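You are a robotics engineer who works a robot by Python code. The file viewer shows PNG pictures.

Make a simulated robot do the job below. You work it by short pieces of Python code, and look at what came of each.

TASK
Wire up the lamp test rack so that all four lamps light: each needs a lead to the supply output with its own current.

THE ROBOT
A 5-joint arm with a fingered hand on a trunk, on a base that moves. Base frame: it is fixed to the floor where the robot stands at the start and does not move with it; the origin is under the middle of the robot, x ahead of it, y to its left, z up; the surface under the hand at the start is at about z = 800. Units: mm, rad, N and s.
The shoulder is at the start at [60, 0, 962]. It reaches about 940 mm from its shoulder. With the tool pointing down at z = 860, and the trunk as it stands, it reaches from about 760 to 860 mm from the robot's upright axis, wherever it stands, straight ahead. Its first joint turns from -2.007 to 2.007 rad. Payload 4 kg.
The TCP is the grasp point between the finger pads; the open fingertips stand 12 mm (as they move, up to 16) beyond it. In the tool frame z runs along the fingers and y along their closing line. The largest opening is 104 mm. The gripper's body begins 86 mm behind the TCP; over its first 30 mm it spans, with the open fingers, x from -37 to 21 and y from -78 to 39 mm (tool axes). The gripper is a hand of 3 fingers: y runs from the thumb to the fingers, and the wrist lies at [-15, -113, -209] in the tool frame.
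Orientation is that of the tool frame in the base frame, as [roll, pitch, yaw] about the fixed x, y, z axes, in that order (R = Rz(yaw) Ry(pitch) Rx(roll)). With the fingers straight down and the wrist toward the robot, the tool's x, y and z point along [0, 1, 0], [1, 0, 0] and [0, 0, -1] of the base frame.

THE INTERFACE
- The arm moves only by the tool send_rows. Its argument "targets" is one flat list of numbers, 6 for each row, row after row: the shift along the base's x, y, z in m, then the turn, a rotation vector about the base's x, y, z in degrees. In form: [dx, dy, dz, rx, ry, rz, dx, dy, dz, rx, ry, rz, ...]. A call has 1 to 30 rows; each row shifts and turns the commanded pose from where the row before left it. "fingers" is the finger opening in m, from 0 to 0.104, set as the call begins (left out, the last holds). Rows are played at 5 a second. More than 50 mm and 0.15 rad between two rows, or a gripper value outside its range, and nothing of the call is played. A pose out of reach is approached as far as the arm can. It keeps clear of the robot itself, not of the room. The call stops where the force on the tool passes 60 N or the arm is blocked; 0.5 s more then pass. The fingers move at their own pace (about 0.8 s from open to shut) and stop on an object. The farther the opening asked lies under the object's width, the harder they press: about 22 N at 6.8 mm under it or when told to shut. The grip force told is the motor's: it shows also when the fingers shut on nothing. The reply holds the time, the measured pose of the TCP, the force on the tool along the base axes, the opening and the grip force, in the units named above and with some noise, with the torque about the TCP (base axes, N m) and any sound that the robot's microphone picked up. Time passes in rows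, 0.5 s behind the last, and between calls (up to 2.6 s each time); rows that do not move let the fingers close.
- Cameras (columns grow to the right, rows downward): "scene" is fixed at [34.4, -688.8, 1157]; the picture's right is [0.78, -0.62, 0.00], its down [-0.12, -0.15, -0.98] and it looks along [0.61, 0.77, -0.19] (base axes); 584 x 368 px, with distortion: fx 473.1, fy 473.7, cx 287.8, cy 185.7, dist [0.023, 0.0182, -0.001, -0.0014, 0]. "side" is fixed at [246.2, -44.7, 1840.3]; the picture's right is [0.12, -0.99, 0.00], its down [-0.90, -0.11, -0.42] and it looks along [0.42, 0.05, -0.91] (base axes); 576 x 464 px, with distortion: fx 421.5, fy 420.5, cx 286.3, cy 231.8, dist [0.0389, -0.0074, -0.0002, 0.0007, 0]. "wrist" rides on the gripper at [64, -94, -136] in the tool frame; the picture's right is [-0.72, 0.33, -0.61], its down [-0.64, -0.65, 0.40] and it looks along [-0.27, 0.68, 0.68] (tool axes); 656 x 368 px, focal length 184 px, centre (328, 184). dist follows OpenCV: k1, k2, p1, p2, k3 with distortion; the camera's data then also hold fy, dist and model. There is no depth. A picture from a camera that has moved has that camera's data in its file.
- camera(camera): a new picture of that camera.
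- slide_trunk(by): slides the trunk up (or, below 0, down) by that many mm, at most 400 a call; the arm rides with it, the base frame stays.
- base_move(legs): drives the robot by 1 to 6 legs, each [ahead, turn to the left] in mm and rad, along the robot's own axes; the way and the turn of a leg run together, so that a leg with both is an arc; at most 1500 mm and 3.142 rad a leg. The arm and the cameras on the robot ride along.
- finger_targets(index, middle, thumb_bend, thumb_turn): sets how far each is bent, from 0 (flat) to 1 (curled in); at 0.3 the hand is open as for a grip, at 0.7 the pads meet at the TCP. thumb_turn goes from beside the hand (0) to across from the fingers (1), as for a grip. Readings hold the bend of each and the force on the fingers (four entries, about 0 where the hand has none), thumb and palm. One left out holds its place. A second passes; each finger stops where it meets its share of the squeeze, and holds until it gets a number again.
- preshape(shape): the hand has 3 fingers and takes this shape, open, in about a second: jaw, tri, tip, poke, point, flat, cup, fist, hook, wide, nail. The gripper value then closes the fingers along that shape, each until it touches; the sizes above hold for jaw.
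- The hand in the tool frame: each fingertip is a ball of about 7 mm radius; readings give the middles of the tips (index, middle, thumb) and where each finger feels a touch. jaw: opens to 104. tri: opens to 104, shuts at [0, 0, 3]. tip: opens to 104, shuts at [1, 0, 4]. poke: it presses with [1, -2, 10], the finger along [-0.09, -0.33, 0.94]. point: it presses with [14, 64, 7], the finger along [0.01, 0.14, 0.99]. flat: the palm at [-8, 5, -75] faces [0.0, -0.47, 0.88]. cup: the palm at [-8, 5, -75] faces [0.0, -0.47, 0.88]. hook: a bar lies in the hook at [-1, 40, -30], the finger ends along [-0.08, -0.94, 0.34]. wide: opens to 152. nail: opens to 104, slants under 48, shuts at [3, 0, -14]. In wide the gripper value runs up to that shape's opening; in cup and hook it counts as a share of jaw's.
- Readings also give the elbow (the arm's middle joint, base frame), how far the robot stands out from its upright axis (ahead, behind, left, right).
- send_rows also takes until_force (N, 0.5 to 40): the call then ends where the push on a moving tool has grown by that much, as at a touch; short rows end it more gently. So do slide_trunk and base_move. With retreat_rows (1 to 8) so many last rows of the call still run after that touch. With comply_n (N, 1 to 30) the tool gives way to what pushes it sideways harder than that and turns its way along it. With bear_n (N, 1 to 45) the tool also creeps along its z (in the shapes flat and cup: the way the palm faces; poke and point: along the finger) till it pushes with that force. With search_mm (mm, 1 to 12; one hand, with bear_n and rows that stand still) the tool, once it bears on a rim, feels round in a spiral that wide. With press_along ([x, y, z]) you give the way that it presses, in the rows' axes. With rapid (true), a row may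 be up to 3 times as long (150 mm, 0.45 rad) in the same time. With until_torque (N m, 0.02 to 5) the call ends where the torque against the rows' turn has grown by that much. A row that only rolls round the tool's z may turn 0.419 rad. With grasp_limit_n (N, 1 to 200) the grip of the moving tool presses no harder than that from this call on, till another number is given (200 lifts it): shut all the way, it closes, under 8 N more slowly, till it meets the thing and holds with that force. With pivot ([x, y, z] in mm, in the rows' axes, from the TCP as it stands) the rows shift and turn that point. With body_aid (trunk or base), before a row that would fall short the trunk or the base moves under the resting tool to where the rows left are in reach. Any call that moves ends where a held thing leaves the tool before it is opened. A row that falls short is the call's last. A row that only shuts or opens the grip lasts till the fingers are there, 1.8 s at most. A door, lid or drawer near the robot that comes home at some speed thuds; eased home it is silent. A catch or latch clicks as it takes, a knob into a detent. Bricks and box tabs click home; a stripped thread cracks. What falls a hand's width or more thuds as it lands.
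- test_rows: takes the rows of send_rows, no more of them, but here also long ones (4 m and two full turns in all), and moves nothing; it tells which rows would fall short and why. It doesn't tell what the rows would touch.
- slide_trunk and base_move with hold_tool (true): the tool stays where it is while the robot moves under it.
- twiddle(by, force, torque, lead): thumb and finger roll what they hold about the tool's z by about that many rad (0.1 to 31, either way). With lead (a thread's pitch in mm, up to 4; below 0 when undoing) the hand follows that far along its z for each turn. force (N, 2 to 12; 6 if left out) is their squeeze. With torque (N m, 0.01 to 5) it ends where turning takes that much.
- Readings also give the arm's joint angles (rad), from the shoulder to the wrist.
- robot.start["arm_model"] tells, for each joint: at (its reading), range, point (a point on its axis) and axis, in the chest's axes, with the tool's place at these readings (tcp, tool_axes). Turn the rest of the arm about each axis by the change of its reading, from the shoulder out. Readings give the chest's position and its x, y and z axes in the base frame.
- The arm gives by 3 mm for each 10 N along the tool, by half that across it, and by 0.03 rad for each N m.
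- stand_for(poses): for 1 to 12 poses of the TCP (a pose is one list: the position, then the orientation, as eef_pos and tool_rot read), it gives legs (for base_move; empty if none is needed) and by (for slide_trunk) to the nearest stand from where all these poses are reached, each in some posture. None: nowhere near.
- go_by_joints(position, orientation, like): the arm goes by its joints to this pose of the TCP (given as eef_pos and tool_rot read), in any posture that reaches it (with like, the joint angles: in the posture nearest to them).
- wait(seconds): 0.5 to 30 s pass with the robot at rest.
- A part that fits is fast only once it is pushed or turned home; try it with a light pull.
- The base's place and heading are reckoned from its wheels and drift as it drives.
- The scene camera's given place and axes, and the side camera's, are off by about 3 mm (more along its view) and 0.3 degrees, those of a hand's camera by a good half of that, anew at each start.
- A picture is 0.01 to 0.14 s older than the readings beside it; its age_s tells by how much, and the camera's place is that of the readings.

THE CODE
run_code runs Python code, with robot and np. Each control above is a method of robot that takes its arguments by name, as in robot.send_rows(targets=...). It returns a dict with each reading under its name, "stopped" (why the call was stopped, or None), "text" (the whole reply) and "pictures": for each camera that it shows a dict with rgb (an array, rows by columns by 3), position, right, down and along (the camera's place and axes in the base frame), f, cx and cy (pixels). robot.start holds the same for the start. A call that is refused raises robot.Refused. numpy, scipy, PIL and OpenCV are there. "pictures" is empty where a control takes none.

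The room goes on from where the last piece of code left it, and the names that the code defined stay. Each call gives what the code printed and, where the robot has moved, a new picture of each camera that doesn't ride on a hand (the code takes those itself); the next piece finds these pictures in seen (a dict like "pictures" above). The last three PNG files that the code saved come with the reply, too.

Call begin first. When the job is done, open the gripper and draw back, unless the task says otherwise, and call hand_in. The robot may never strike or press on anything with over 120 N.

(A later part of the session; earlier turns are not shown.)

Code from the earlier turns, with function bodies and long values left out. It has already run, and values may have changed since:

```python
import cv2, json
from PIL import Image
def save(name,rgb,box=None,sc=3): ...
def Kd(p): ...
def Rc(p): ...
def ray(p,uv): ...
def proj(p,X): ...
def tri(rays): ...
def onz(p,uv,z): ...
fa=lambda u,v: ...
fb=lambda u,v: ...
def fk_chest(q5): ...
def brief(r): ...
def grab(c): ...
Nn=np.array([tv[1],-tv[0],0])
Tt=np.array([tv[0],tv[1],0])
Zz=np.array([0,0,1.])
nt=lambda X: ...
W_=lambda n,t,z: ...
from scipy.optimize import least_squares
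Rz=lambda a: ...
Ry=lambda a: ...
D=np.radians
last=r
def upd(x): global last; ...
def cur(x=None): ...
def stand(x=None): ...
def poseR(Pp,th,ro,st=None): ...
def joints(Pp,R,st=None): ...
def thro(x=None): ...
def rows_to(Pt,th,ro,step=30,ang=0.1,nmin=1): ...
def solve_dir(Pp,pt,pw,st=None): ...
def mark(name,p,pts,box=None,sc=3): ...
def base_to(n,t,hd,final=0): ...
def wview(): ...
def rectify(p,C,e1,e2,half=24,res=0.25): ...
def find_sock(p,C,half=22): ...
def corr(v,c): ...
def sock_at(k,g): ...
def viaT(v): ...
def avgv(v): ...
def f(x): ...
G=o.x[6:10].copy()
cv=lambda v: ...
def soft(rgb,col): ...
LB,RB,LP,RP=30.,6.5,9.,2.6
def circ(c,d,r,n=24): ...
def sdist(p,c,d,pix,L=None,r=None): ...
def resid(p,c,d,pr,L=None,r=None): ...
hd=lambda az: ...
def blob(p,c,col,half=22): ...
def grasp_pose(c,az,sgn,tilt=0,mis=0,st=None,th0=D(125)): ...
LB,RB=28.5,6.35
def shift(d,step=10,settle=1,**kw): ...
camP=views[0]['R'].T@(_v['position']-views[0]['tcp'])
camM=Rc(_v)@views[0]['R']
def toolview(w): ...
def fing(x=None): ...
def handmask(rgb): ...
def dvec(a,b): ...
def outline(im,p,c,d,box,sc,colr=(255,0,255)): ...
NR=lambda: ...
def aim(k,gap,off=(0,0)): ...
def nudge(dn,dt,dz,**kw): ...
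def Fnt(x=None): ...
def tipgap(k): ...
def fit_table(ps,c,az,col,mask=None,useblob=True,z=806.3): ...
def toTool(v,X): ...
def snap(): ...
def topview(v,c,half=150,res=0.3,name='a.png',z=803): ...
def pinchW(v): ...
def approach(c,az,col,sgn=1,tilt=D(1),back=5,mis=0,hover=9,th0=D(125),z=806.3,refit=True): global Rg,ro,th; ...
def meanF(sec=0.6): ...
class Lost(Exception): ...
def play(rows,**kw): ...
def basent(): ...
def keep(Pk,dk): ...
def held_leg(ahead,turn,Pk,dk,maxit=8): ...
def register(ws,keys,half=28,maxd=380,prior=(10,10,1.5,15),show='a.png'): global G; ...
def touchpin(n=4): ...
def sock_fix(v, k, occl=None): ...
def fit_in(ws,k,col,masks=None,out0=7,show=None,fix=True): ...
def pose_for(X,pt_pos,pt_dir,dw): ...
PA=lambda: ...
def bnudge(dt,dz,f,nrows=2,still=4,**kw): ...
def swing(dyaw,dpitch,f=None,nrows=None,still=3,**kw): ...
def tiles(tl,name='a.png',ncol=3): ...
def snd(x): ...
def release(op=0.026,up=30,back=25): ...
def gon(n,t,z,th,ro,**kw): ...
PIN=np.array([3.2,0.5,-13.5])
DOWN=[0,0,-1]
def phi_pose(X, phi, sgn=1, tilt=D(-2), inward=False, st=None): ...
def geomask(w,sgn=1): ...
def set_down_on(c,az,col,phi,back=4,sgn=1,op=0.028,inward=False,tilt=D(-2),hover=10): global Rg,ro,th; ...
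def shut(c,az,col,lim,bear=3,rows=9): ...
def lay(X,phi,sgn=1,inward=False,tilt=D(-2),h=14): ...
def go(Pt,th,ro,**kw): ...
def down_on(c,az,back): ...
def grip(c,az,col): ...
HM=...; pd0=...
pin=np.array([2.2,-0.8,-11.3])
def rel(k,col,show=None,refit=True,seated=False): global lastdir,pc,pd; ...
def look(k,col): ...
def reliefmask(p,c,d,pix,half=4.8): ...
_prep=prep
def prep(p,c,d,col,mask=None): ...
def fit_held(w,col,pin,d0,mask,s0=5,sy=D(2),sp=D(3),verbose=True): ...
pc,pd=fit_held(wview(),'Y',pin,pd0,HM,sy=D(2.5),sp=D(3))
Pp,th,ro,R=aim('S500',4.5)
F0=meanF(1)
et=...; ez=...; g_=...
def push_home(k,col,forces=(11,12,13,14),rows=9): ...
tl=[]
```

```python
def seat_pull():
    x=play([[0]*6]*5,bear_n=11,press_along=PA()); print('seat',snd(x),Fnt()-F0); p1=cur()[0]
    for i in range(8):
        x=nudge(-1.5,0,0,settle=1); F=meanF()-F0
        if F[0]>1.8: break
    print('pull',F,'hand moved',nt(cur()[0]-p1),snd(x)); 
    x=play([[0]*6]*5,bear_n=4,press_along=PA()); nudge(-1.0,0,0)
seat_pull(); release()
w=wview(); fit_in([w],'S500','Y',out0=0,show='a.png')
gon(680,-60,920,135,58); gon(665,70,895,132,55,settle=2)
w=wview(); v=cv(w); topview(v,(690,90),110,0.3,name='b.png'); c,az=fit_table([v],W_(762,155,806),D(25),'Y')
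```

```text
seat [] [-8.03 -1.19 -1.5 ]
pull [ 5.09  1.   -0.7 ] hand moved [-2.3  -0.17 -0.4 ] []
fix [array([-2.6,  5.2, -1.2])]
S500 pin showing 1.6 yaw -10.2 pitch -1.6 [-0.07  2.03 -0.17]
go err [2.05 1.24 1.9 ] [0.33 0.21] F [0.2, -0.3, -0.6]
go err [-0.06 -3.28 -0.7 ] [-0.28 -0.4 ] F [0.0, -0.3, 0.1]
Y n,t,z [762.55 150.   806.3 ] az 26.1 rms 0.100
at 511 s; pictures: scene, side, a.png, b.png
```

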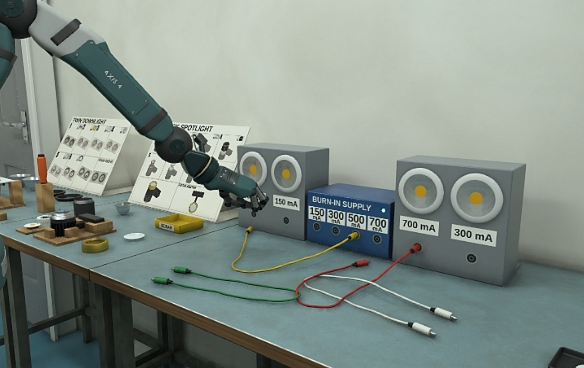

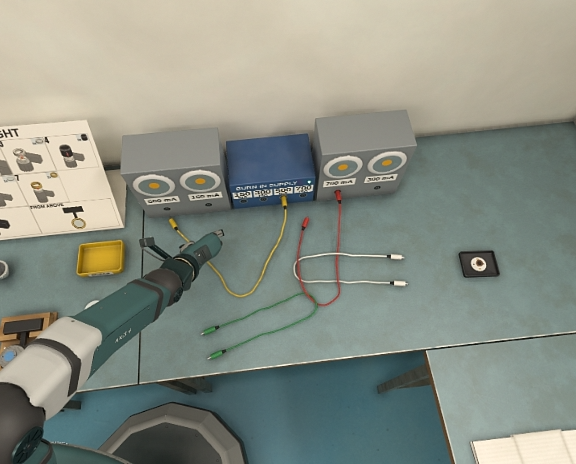

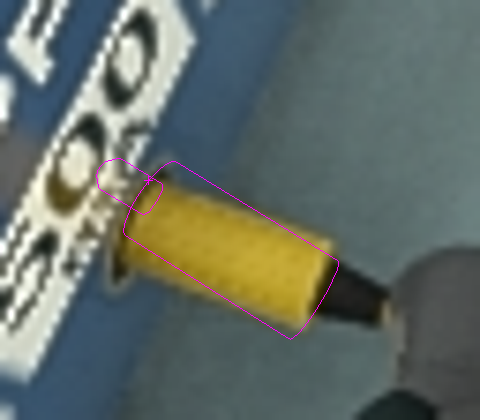

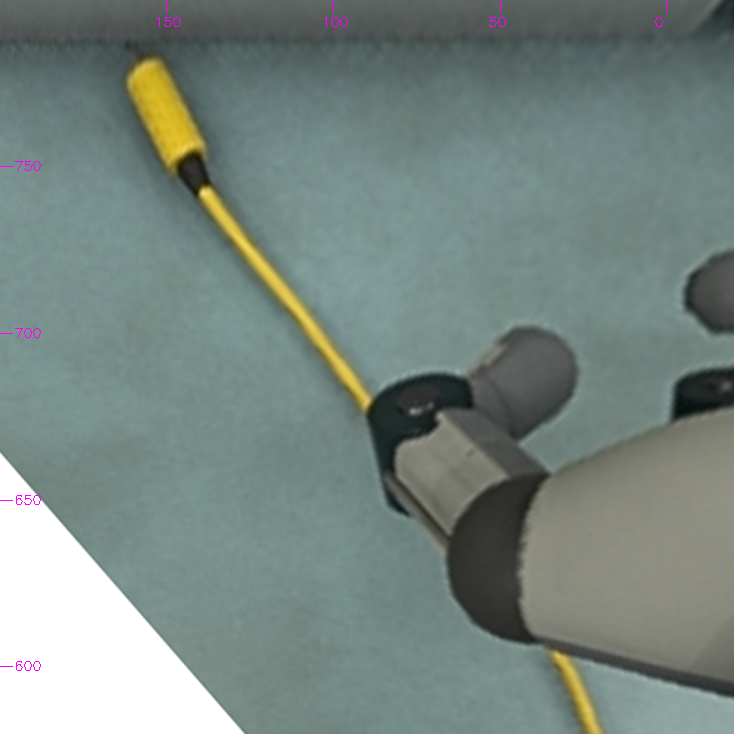

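```python
X=c-18*hd(az); Pg,th,ro,Rg,azh=phi_pose(X,D(33)); print(np.degrees(azh))
play([[0]*6]*2,fingers=0.022,grasp_limit_n=200)
go(Pg-20*hd(azh)+[0,0,40],th,ro); go(Pg-20*hd(azh)+[0,0,11],th,ro,step=10,settle=2)
x=shift(Pg+[0,0,11]-cur()[0],step=2,settle=1,until_force=2.5); fing(); print(nt(cur()[0]-Pg))
w=wview(); v=cv(w); c,az=fit_table([v],c,az,'Y',geomask(w),False)
tl=[]; B2=(275,170,375,260)
tl.append(mark(None,v,[pinchW(v)],B2,5))
try:
    down_on(c,az,18)
    play([[0]*6]*9,bear_n=2,press_along=DOWN,fingers=0.0,grasp_limit_n=5); fing(); tl.append(mark(None,wview(),[],B2,5))
    shift([0,0,1.5]); shift(-28*hd(D(20)),step=4); fing(); tl.append(mark(None,wview(),[],B2,5))
    play([[0]*6]*3,fingers=0.028); shift([0,0,13],step=5,settle=2)
    w=wview(); v=cv(w); tl.append(mark(None,w,[],B2,5)); c,az=fit_table([v],c-28*hd(D(20)),azh,'Y',geomask(w),True)
finally: tiles(tl)
```

```text
37.734408669966705
go err [-0.87  4.48 -0.63] [-0.13  0.37] F [-0.4, -0.2, -0.9]
go err [-0.57 -2.02  0.37] [ 0.27 -0.31] F [0.1, -1.0, 0.1]
open 22.0 grip 0.1 ff [0.1, 0.0, 0.1, 0.0, 0.0, 0.0] tips [[3.7, 18.5, -12.9], [-8.8, -4.0, -48.1], [2.5, -19.0, -14.5]] touch None F [0.8, 0.7, -0.5] Tq [0.0, 0.01, -0.01]
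[ 1.07 -0.26 12.87]
Y n,t,z [762.59 149.82 806.3 ] az 26.4 rms 0.085
centre by [ -0.12   0.27 -11.58]
STOP stopped in row 9: the force on the tool changed by as much as was asked; the commanded pos
open 22.0 grip 0.0 ff [0.1, 0.1, 0.0, 0.0, 1.9, 0.1] tips [[3.7, 18.5, -12.9], [-8.8, -4.0, -48.1], [2.5, -19.2, -14.9]] touch [None, None, [-1.5, -20.4, -7.4]] F [-0.4, -0.4, 2.6] Tq [0.05, 0.04, 0.02]
pinch z 809.7
open 4.5 grip 5.1 ff [5.7, 0.0, 0.0, 0.1, 7.3, 0.0] tips [[3.4, 8.1, -13.8], [-8.5, -2.9, -57.0], [3.0, -13.4, -15.6]] touch [[6.7, 3.2, -6.6], None, [5.1, -9.6, -8.1]] F [0.0, -0.1, 3.0] Tq [0.01, 0.05, 0.02]
open 3.7 grip 5.1 ff [5.8, 0.0, 0.0, 0.0, 8.1, 0.0] tips [[3.8, 6.8, -12.5], [-8.7, -3.2, -56.9], [2.7, -13.8, -14.4]] touch [[7.2, 3.1, -7.1], None, [5.0, -11.0, -6.8]] F [-0.5, 0.0, 2.9] Tq [-0.01, 0.04, 0.04]
Y n,t,z [736.14 144.75 806.3 ] az 40.8 rms 0.086
at 531 s; pictures: scene, side, a.png
```

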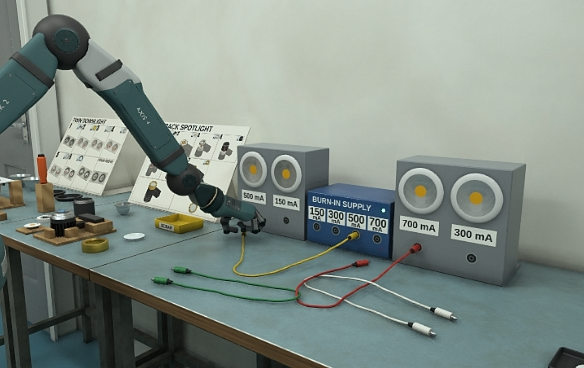

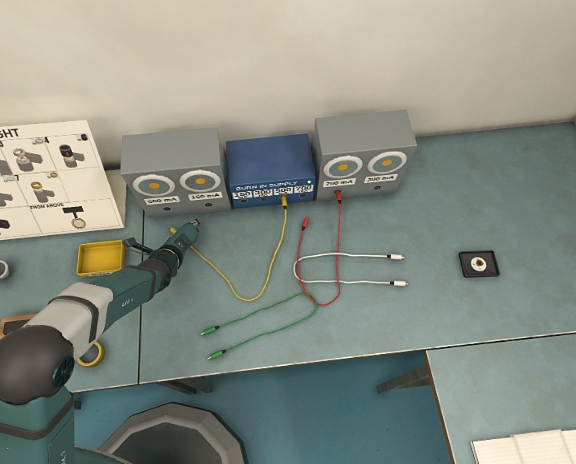

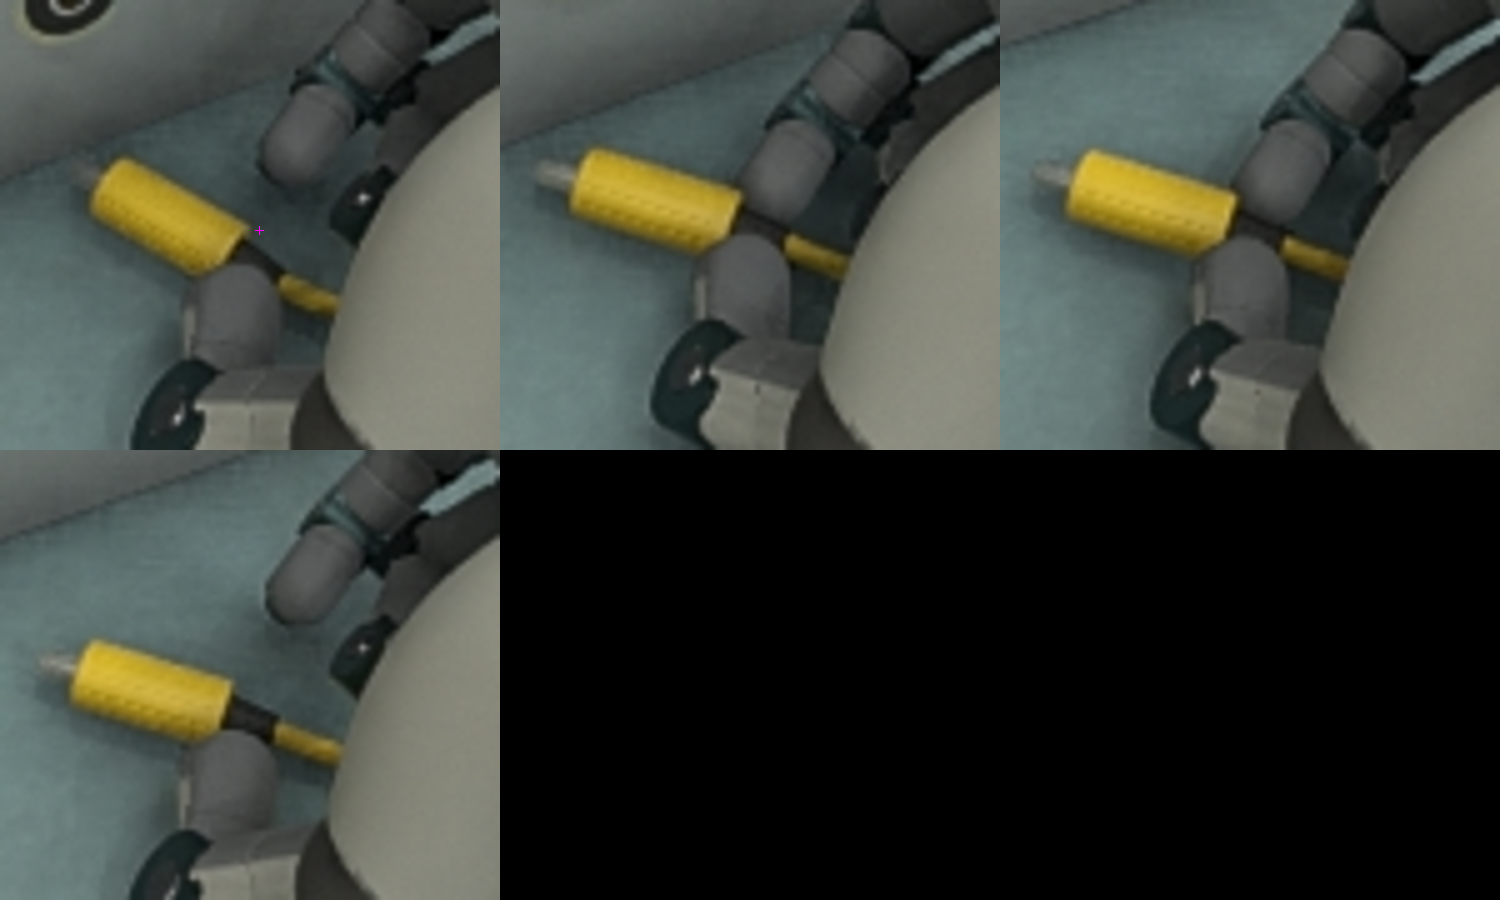

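```python
def pick(c,az,col,phi=D(34),back=5.5,op=0.028):
    global pin,pd0,pc,pd,HM,tl
    tl=[]
    try:
        c,az,azh=set_down_on(c,az,col,phi,back=back,op=op,hover=11)
        c,az,pc0,pd0=grip(c,az,col)
        pinG=pc0-pd0*((pc0-PIN)@pd0)
        shift([0,0,14],step=4); fing()
        w=wview(); HM=geomask(w); pinT=touchpin(3); pin=(pinG+pinT)/2; print('pin by table',pinG,'by touch',pinT)
        pc,pd=fit_held(w,col,pin,pd0,HM,sy=D(2.5),sp=D(3))
        tl.append(outline(mark(None,w,[],(285,180,360,250),6.6),toolview(w),pc,pd,(285,180),6.6))
    finally:
        if tl: tiles(tl,'b.png')
def rel(k,col,show=None,refit=True):
    global pc,pd,lastdir
    if last['opening']<0.8: raise Lost('empty')
    w=wview(); v=cv(w); S=sock_at(k,G)
    if refit: pc,pd=fit_held(w,col,pin,pd0,HM,verbose=False,sy=D(2.5),sp=D(3))
    v2=sock_fix(v,k,col)
    if np.linalg.norm(v2['fix'])<3: v=v2
    Rw=Rc(v).T@camM; toW=lambda X:v['position']+Rw@(X-camP)
    tip=toW(pc+pd*(LB/2+LP)); n=NR(); t=np.cross(Zz,n); e=S-tip; dw=Rw@pd; lastdir=(np.degrees(dw@t),np.degrees(dw[2]))
    print('gap %.1f  sock-tip t %.1f z %.1f | fix %s | yaw %.1f pitch %.1f | tip tool %s | cam gap %.0f'%(e@n,e@t,e[2],v2['fix'].round(1),*lastdir,(pc+pd*(LB/2+LP)).round(1),(S-v['position'])@n))
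    if show: Image.fromarray(outline(mark(None,v,[S],(268,170,368,250),10),toolview(w),pc,pd,(268,170),10)).save(show)
    return e@n,e@t,e[2]
def present(k,col,keys):
    global tl,F0
    tl=[]
    Pp,th,ro,R=aim(k,-9); print('reach %.0f tilt %.0f cam gap %.0f'%(joints(Pp,R)[1],np.degrees(np.arcsin(-R[2,1])),(sock_at(k,G)-Pp-R@camP)@NR())); assert joints(Pp,R)[1]<690
    Pp,th,ro,R=aim(k,40,(0,3)); go(Pp,th,ro,step=12,ang=0.06,settle=2); fing()
    register([wview()],keys,20,prior=(2,2,0.4,3),show=None)
    try:
        look(k,col); Pp,th,ro,R=aim(k,14); go(Pp,th,ro,step=6,ang=0.04,settle=2)
        g_,et,ez=look(k,col); nudge(g_-5,et,ez,step=4,settle=2)
        g_,et,ez=look(k,col)
        for i in range(2):
            if np.hypot(et,ez)>0.6: nudge(0,et,ez,settle=2); g_,et,ez=look(k,col)
    finally: tiles(tl)
    F0=meanF(1); return g_
pick(c,az,'Y'); shift([0,0,22],step=8)
g_=present('L500','Y',['L500','L150','S150'])
```

```text
hand heading 36.5 plug 40.8 (array([-0.01,  0.66,  1.94, -0.33,  0.82]), np.float64(452.9868793759364))
go err [-0.32  0.63 -0.31] [0.22 0.22] F [-0.1, -0.6, 0.0]
Y n,t,z [736.24 145.51 806.3 ] az 41.8 rms 0.109
centre by [  0.85   0.26 -10.1 ]
STOP stopped in row 8: the force on the tool changed by as much as was asked; the commanded pos
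open 28.4 grip 0.0 ff [0.0, 0.1, 0.0, 0.0, 0.3, 0.0] tips [[1.2, 22.0, -14.3], [-9.0, -3.8, -48.4], [2.0, -22.5, -15.6]] touch [None, None, [-1.7, -23.9, -6.5]] F [0.6, 0.1, 0.7] Tq [0.01, 0.01, 0.0]
pinch z 808.6
open 6.3 grip 7.7 ff [8.4, 0.0, 0.0, 0.1, 8.6, 0.0] tips [[2.3, 9.0, -14.3], [-7.8, -2.1, -58.2], [3.4, -12.8, -14.2]] touch [[2.3, 4.7, -13.1], None, [4.6, -7.8, -13.0]] F [0.6, -0.2, 3.2] Tq [0.02, 0.0, 0.05]
Y n,t,z [736.14 144.47 806.3 ] az 40.9 rms 0.105
  in tool [ 8.57  0.17 -8.73] phi,yaw [33.91 -4.54]
open 7.1 grip 8.3 ff [8.6, 0.0, 0.0, 0.1, 10.0, 0.0] tips [[4.6, 8.4, -14.2], [-8.8, -2.1, -59.0], [4.3, -13.9, -15.9]] touch [[2.6, 4.4, -13.2], None, [3.9, -8.9, -12.5]] F [-1.3, -0.4, 3.7] Tq [0.01, 0.02, 0.01]
Y n,t,z [736.7  145.25 806.3 ] az 40.6 rms 0.107
  in tool [ 9.17  0.39 -8.91] phi,yaw [33.89 -4.29]
open 6.5 grip 7.4 ff [8.0, 0.0, 0.1, 0.1, 9.7, 0.0] tips [[3.6, 8.4, -12.6], [-9.1, -2.1, -58.4], [3.9, -14.4, -15.1]] touch [[3.3, 3.8, -12.8], None, [3.3, -9.1, -12.2]] F [-0.2, 0.6, 3.7] Tq [0.03, 0.02, 0.0]
Y n,t,z [736.29 145.06 806.3 ] az 40.9 rms 0.111
  in tool [ 8.94  0.12 -8.72] phi,yaw [33.84 -4.66]
open 7.2 grip 21.7 ff [17.4, 0.0, 0.0, 0.1, 17.5, 0.0] tips [[2.6, 9.5, -13.9], [-7.1, -2.0, -58.7], [4.2, -13.1, -16.6]] touch [[3.9, 5.4, -10.8], None, [4.5, -8.2, -10.8]] F [-0.1, -0.3, 3.6] Tq [0.03, 0.05, -0.01]
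Y n,t,z [736.46 143.04 806.3 ] az 40.1 rms 0.098
  in tool [ 9.77  0.46 -9.1 ] phi,yaw [33.83 -3.82]
open 7.3 grip 9.9 ff [7.9, 0.0, 0.0, 0.0, 7.9, 0.1] tips [[2.6, 9.5, -13.9], [-7.1, -2.0, -58.7], [3.2, -13.2, -16.5]] touch [[3.9, 4.4, -11.9], None, [2.8, -7.7, -11.3]] F [0.0, 0.7, 1.3] Tq [0.0, 0.02, 0.02]
pin by table [  3.23   0.98 -13.48] by touch [  3.18   0.75 -11.38]
held c [ 9.29  0.52 -8.47] phi,yaw [32.29 -2.13] tip [28.93 -0.34  3.94] ahead of pinch 7.3 dil 0.05 rms 0.109
reach 539 tilt 35 cam gap 32
go err [0.79 1.31 2.7 ] [ 0.22 -0.01] F [-0.6, 0.3, -0.1]
open 7.4 grip 9.9 ff [7.1, 0.0, 0.0, 0.0, 7.1, 0.0] tips [[4.1, 9.2, -13.8], [-7.1, -2.0, -58.7], [3.1, -12.5, -16.3]] touch [[2.0, 4.0, -12.1], None, [3.1, -7.1, -13.1]] F [-0.6, 0.3, -0.1] Tq [0.0, -0.01, 0.01]
G [-5.12  4.07  3.96 10.08] n 3 res [-0.   0.   0.  -0.1  0.   0.1]
gap 38.3  sock-tip t -1.9 z -5.4 | fix [ 0.4 -0.7  0.1] | yaw 0.6 pitch 0.0 | tip tool [29.  -0.9  4.4] | cam gap 79
go err [-0.34 -0.58 -0.41] [-0.37 -0.3 ] F [-0.7, -0.3, -0.6]
gap 13.9  sock-tip t -0.9 z 0.1 | fix [0.2 1.1 0.2] | yaw -0.2 pitch 0.8 | tip tool [29.1 -0.9  4.1] | cam gap 56
gap 4.3  sock-tip t 2.0 z -0.2 | fix [-0.3  0.2 -0.1] | yaw -1.8 pitch 0.7 | tip tool [29.7  0.2  3.6] | cam gap 46
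gap 4.9  sock-tip t 0.0 z -0.3 | fix [-0.2  1.   0. ] | yaw -1.9 pitch 0.7 | tip tool [29.7  0.3  3.5] | cam gap 47
at 565 s; pictures: scene, side, b.png, a.png
```

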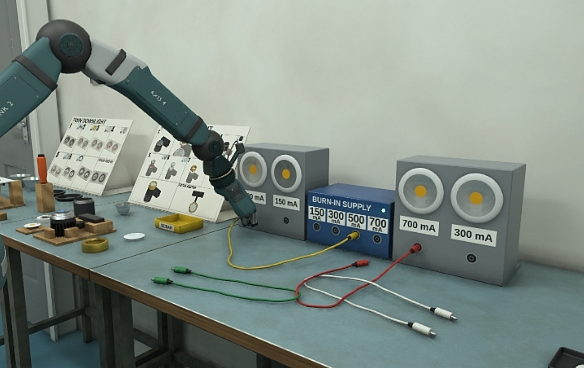

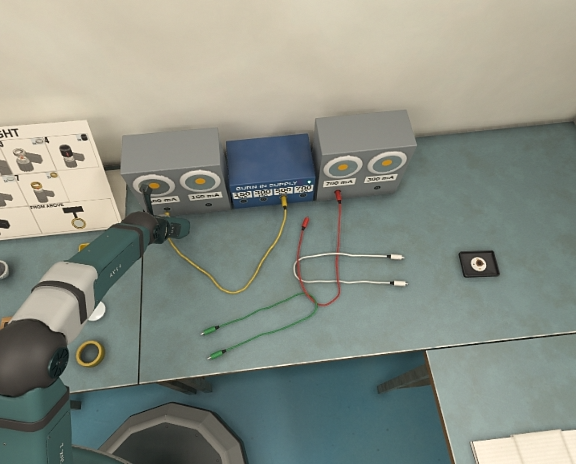

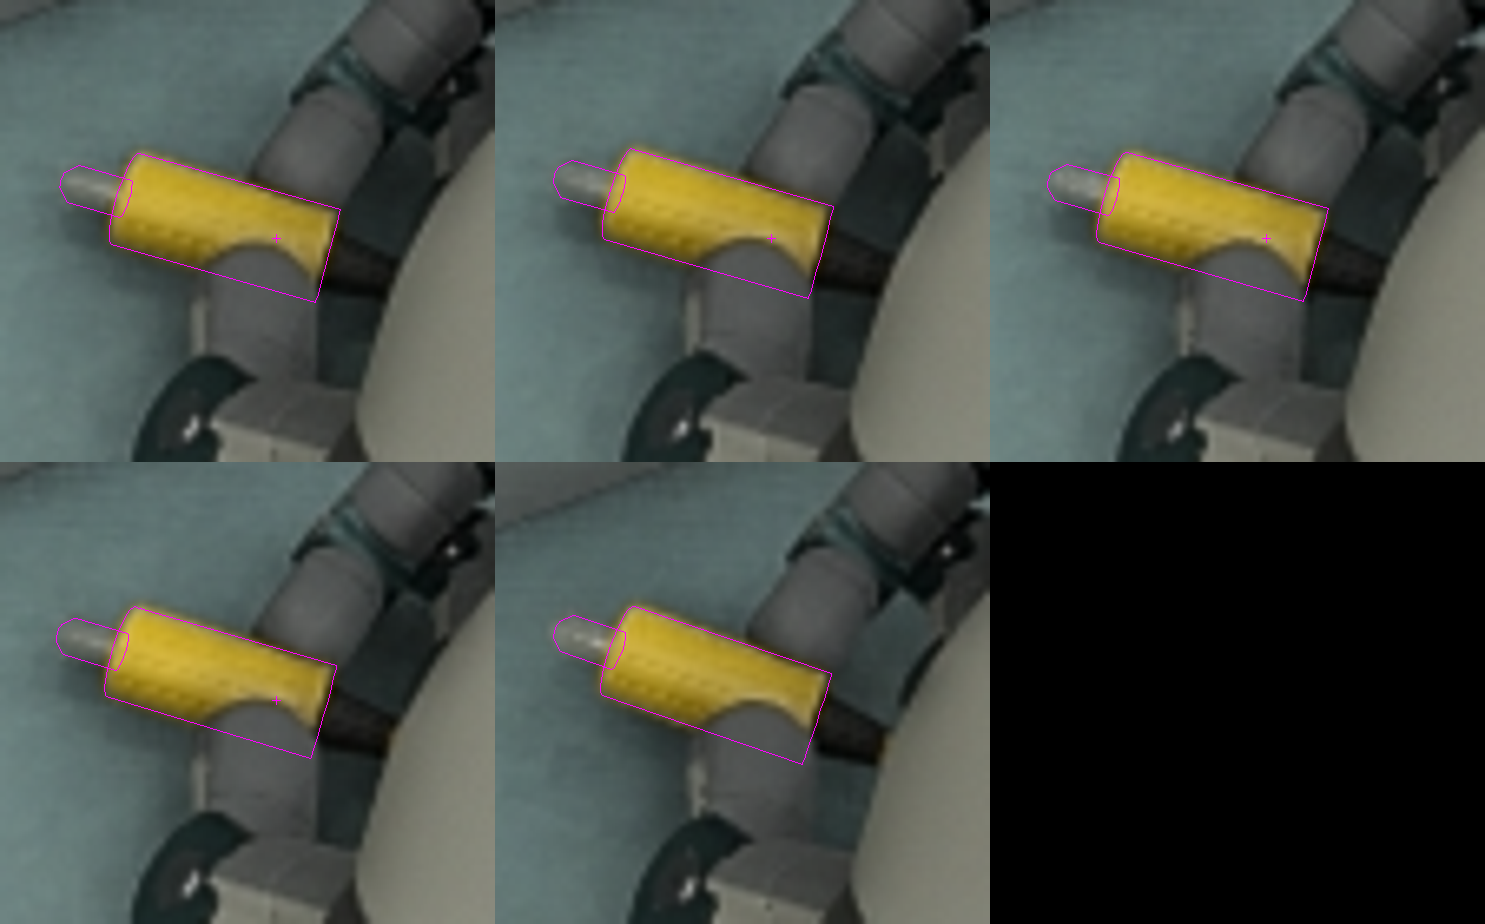

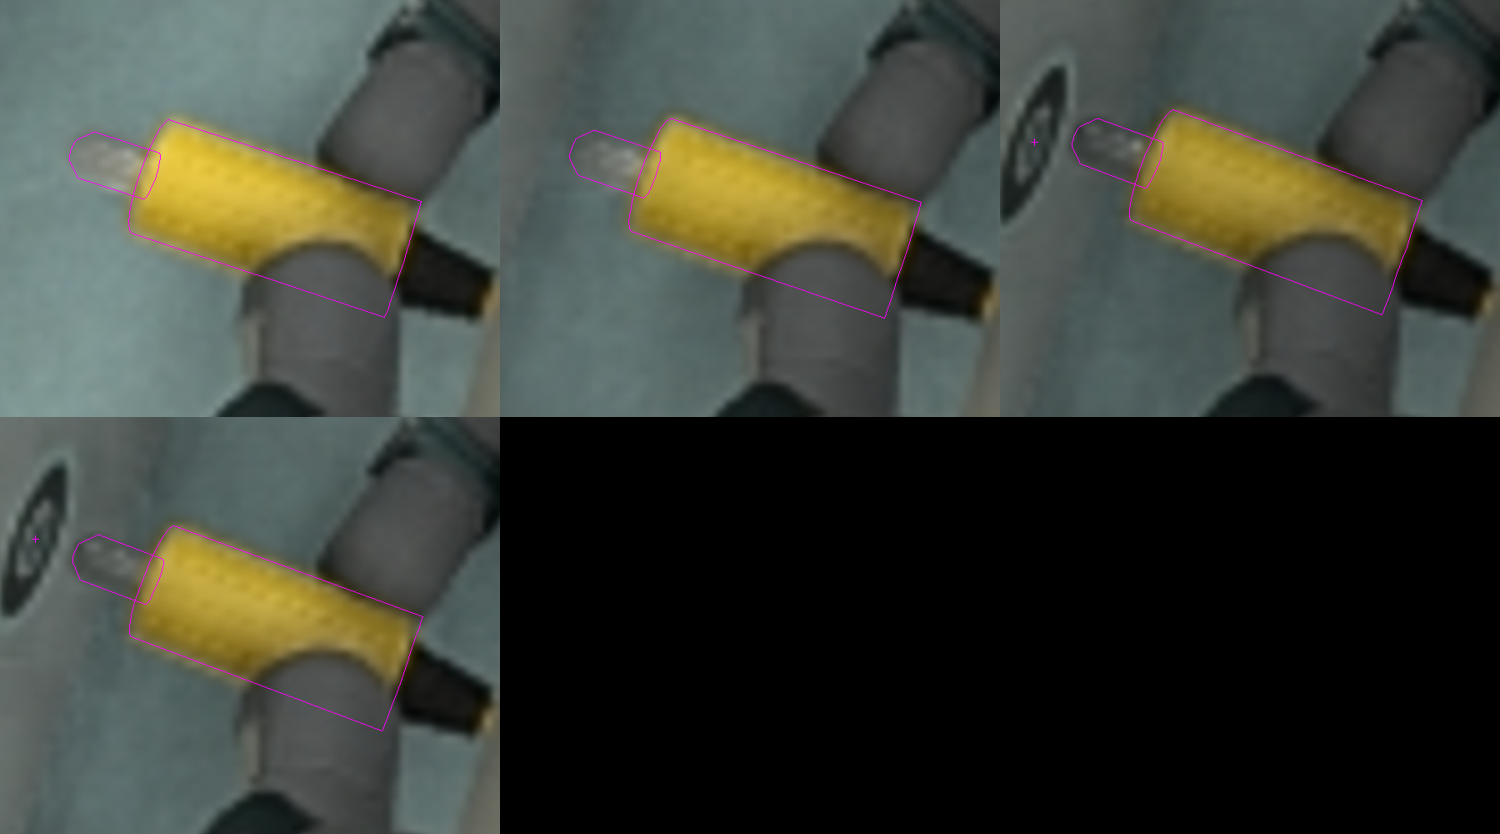

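```python
def enter(k,col,g_):
    global tl
    tl=[]
    try:
        x=nudge(g_+6,0,0,step=0.7,settle=0,until_force=3.5); fing(); print(meanF()-F0); look(k,col)
        x=play([[0]*6]*6,bear_n=5,press_along=PA()); fing(); print(x.get('mean force'),meanF()-F0); return look(k,col)
    finally: tiles(tl)
print(touchpin(2)); g_,et,ez=enter('L500','Y',g_); print(touchpin(2),pin)
```

```text
[  3.75   0.4  -12.05]
STOP stopped in row 14: the force on the tool changed by as much as was asked; the commanded po
open 5.0 grip 22.2 ff [19.3, 0.0, 0.0, 0.0, 16.6, 0.1] tips [[3.9, 8.7, -13.1], [-7.1, -2.0, -58.7], [3.0, -12.6, -14.4]] touch [[5.1, 3.6, -8.3], None, [3.8, -8.1, -11.2]] F [-1.5, -3.3, -1.5] Tq [0.02, 0.04, -0.07]
[-2.62 -1.41 -1.7 ]
gap -2.4  sock-tip t 0.1 z 0.8 | fix [-0.4  0.4 -0.1] | yaw -2.8 pitch 1.4 | tip tool [29.6 -0.3  3.3] | cam gap 39
open 4.2 grip 21.7 ff [19.6, 0.0, 0.0, 0.0, 16.4, 0.1] tips [[3.9, 8.7, -13.1], [-7.1, -2.0, -58.7], [1.8, -13.3, -16.0]] touch [[5.7, 3.7, -10.3], None, [3.2, -8.0, -11.1]] F [-2.7, -1.9, -2.4] Tq [0.03, 0.07, -0.04]
[-3.2, -2.68, -1.98] [-2.28  0.78  0.6 ]
gap -2.9  sock-tip t 0.0 z 0.4 | fix [-0.3  0.7 -0. ] | yaw -3.8 pitch 1.1 | tip tool [29.3  0.2  2.8] | cam gap 38
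[ 4.2   0.05 -9.73] [  3.21   0.87 -12.43]
at 573 s; pictures: scene, side, a.png
```

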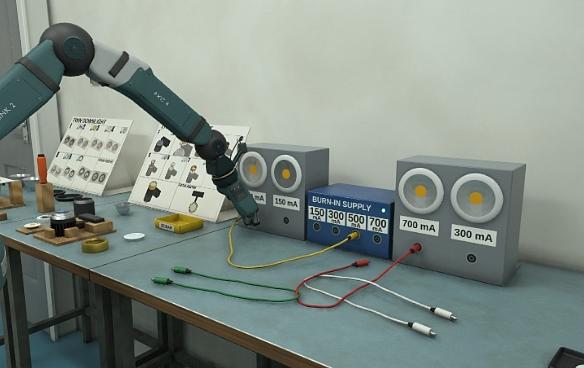

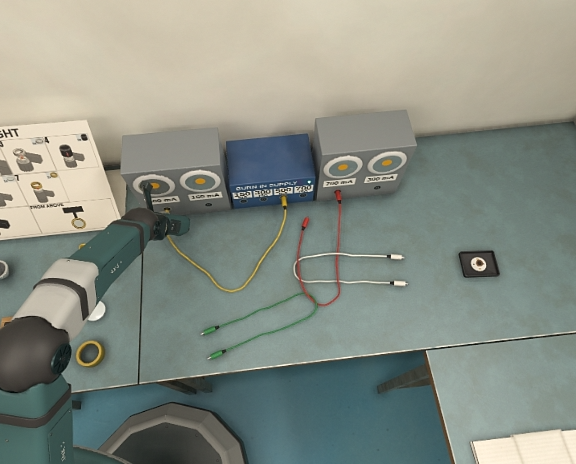

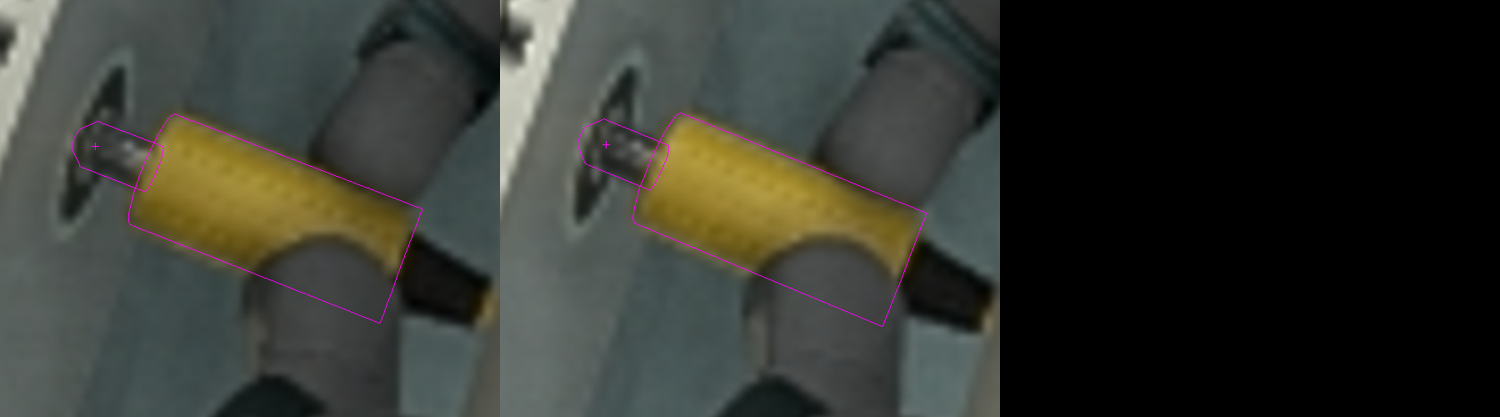

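```python
tl=[]
try:
    x=swing(3.5,-2,5); print(snd(x),Fnt()-F0); look('L500','Y')
    ok=push_home('L500','Y',(11,12,12)); print(ok)
finally: tiles(tl)
if ok:
    seat_pull(); release(); save('b.png',wview()['rgb'],None,2)
```

```text
[] [-5.17 -0.46 -0.8 ]
gap -3.3  sock-tip t 0.4 z -0.9 | fix [-0.1  0.2 -0. ] | yaw 0.1 pitch -0.8 | tip tool [29.4  0.2  2.9] | cam gap 32
[] [-7.6, -2.3, -1.54] [-7.35  0.71  0.4 ] 5.4 [[3.9, 4.7, -10.7], None, [3.1, -8.3, -11.9]]
gap -5.2  sock-tip t -0.4 z -0.3 | fix [0.1 0.8 0.1] | yaw 1.0 pitch -1.3 | tip tool [28.4 -0.2  2.9] | cam gap 28
[] [-9.91, -3.15, -0.96] [-5.8  -0.09 -0.7 ] 5.2 [[3.1, 3.7, -9.6], None, [3.1, -8.3, -13.7]]
gap -8.4  sock-tip t 0.4 z 0.3 | fix [-0.1 -0.1 -0. ] | yaw 0.7 pitch -1.0 | tip tool [28.9 -0.2  3. ] | cam gap 26
['heard: snap'] [-9.28, -2.66, -0.41] [-10.55   0.68   0.4 ] 5.5 [[2.8, 3.9, -9.6], None, [2.7, -7.6, -12.0]]
gap -9.6  sock-tip t -0.1 z 0.0 | fix [-0.5  0.3 -0.1] | yaw 0.8 pitch -1.3 | tip tool [28.3 -0.3  2.9] | cam gap 24
True
seat [] [-11.01   1.73   1.2 ]
pull [ 2.28 -1.19 -0.4 ] hand moved [-2.79 -0.05 -0.1 ] []
at 595 s; pictures: scene, side, a.png, b.png
```

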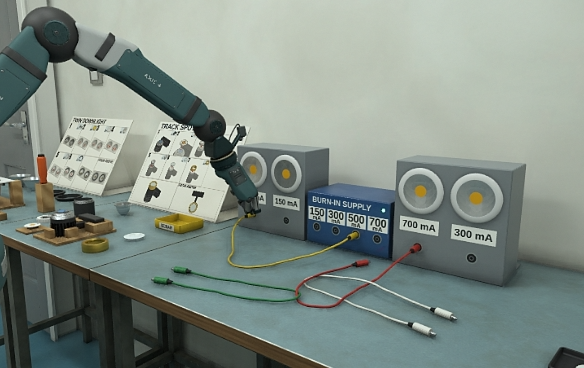

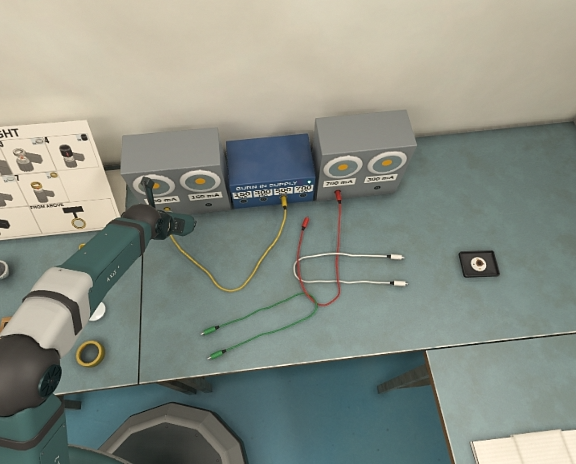

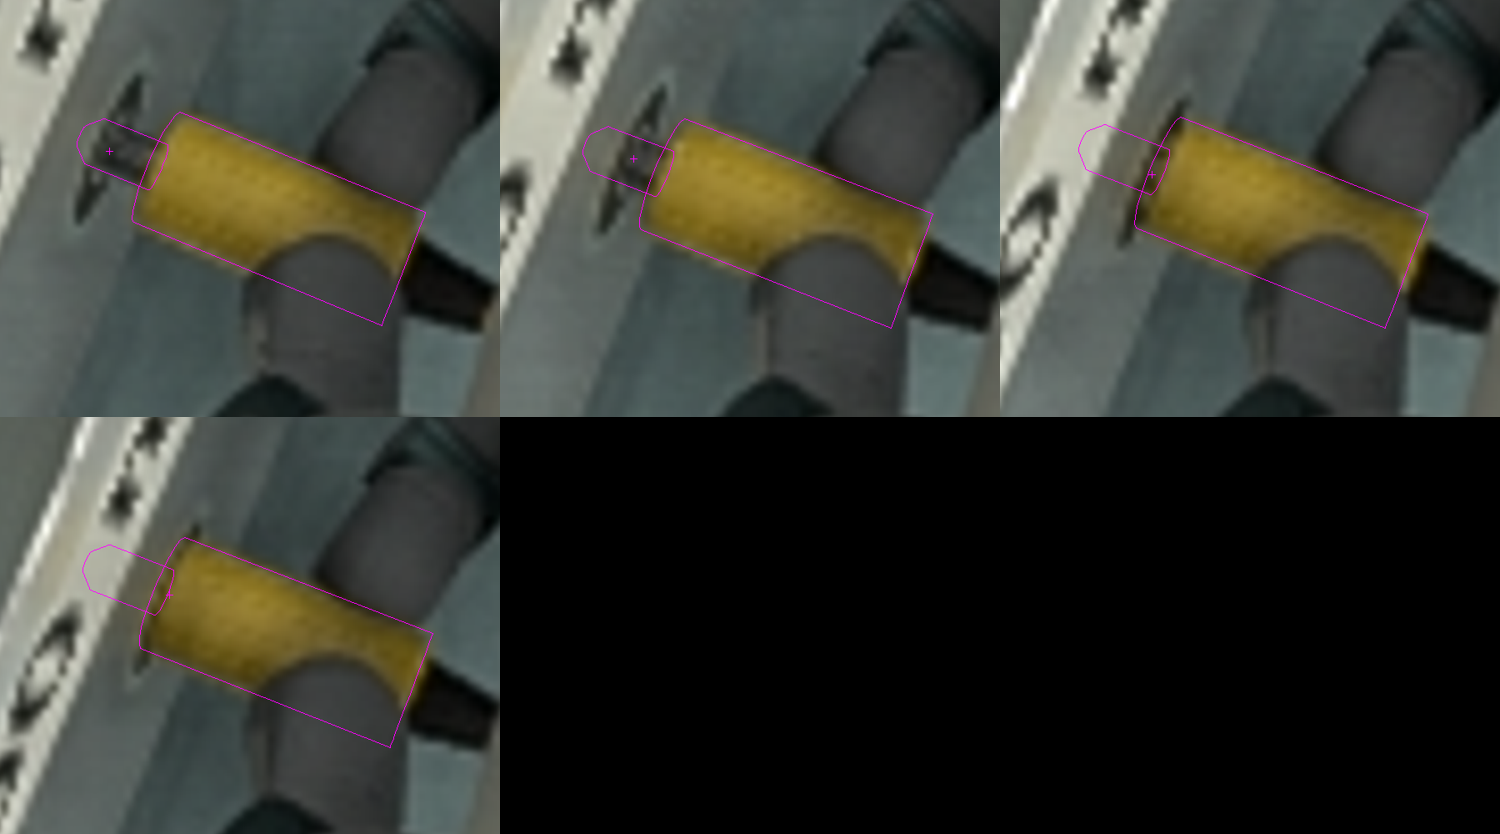

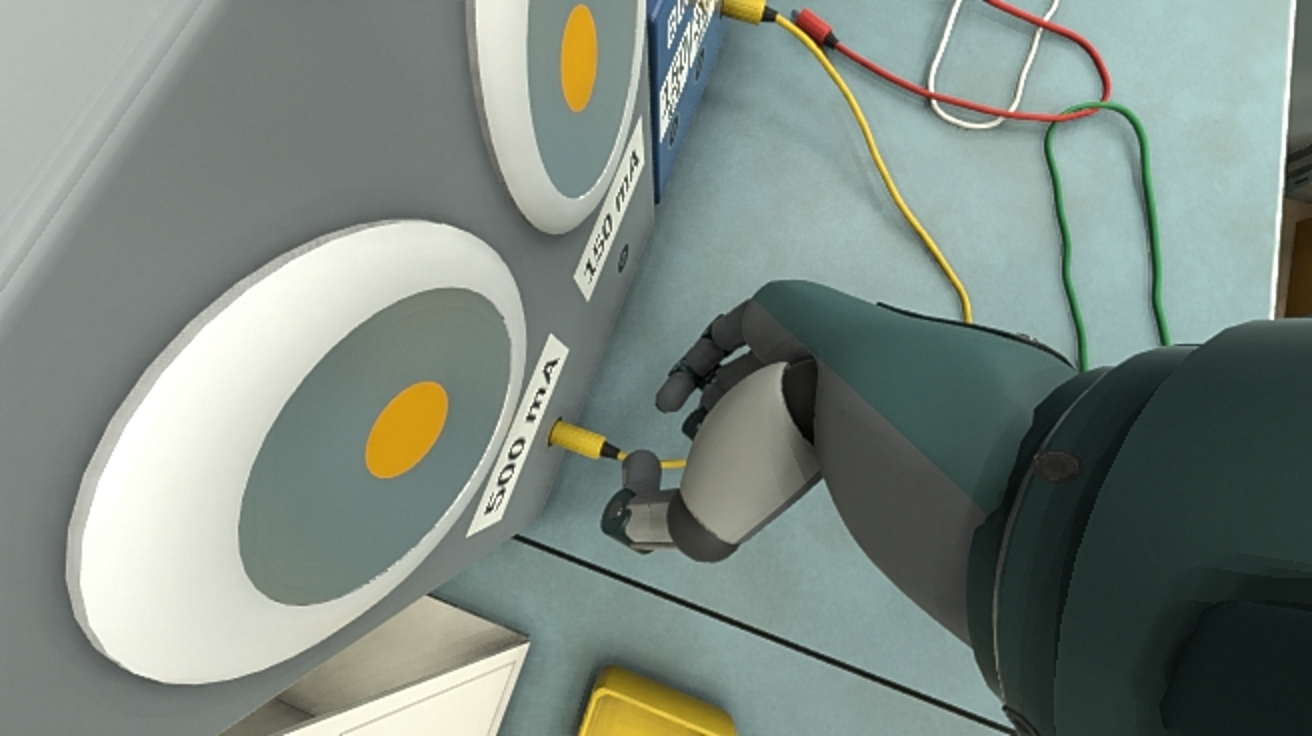

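```python
w1=wview()
gon(690,60,930,140,70); gon(720,-150,900,148,62); gon(742,-160,875,152,62,settle=2)
w2=wview(); tl=[]
for w,k in ((w1,'L500'),(w2,'S500'),(w2,'L700')):
    v=cv(w); im,g=rectify(v,sock_at(k,G)-20*NR(),-Tt,-NR(),30,0.125); im=im.copy()
    for yy in (20,20-LB): 
        y=int((30-yy)/0.125); cv2.line(im,(0,y),(60,y),(255,0,255),1); cv2.line(im,(420,y),(480,y),(255,0,255),1)
    tl.append(im); print(k,nt(v['position']-sock_at(k,G)))
tiles(tl); save('b.png',grab('scene')['rgb'],(220,130,440,290),6); save('c.png',w2['rgb'],None,2)
```

```text
go err [ 0.99 -2.88 -0.8 ] [-0.14 -0.1 ] F [-0.1, -0.5, 0.3]
go err [ 0.47  1.94 -0.2 ] [ 0.34 -0.12] F [-0.8, 0.2, 0.1]
go err [-0.96 -0.56 -2.5 ] [-0.05  0.11] F [0.2, -0.1, -0.3]
L500 [-58.   -19.25 208.16]
S500 [-53.56  26.39 200.53]
L700 [-55.06 175.19 200.53]
at 600 s; pictures: scene, side, a.png, b.png, c.png
```

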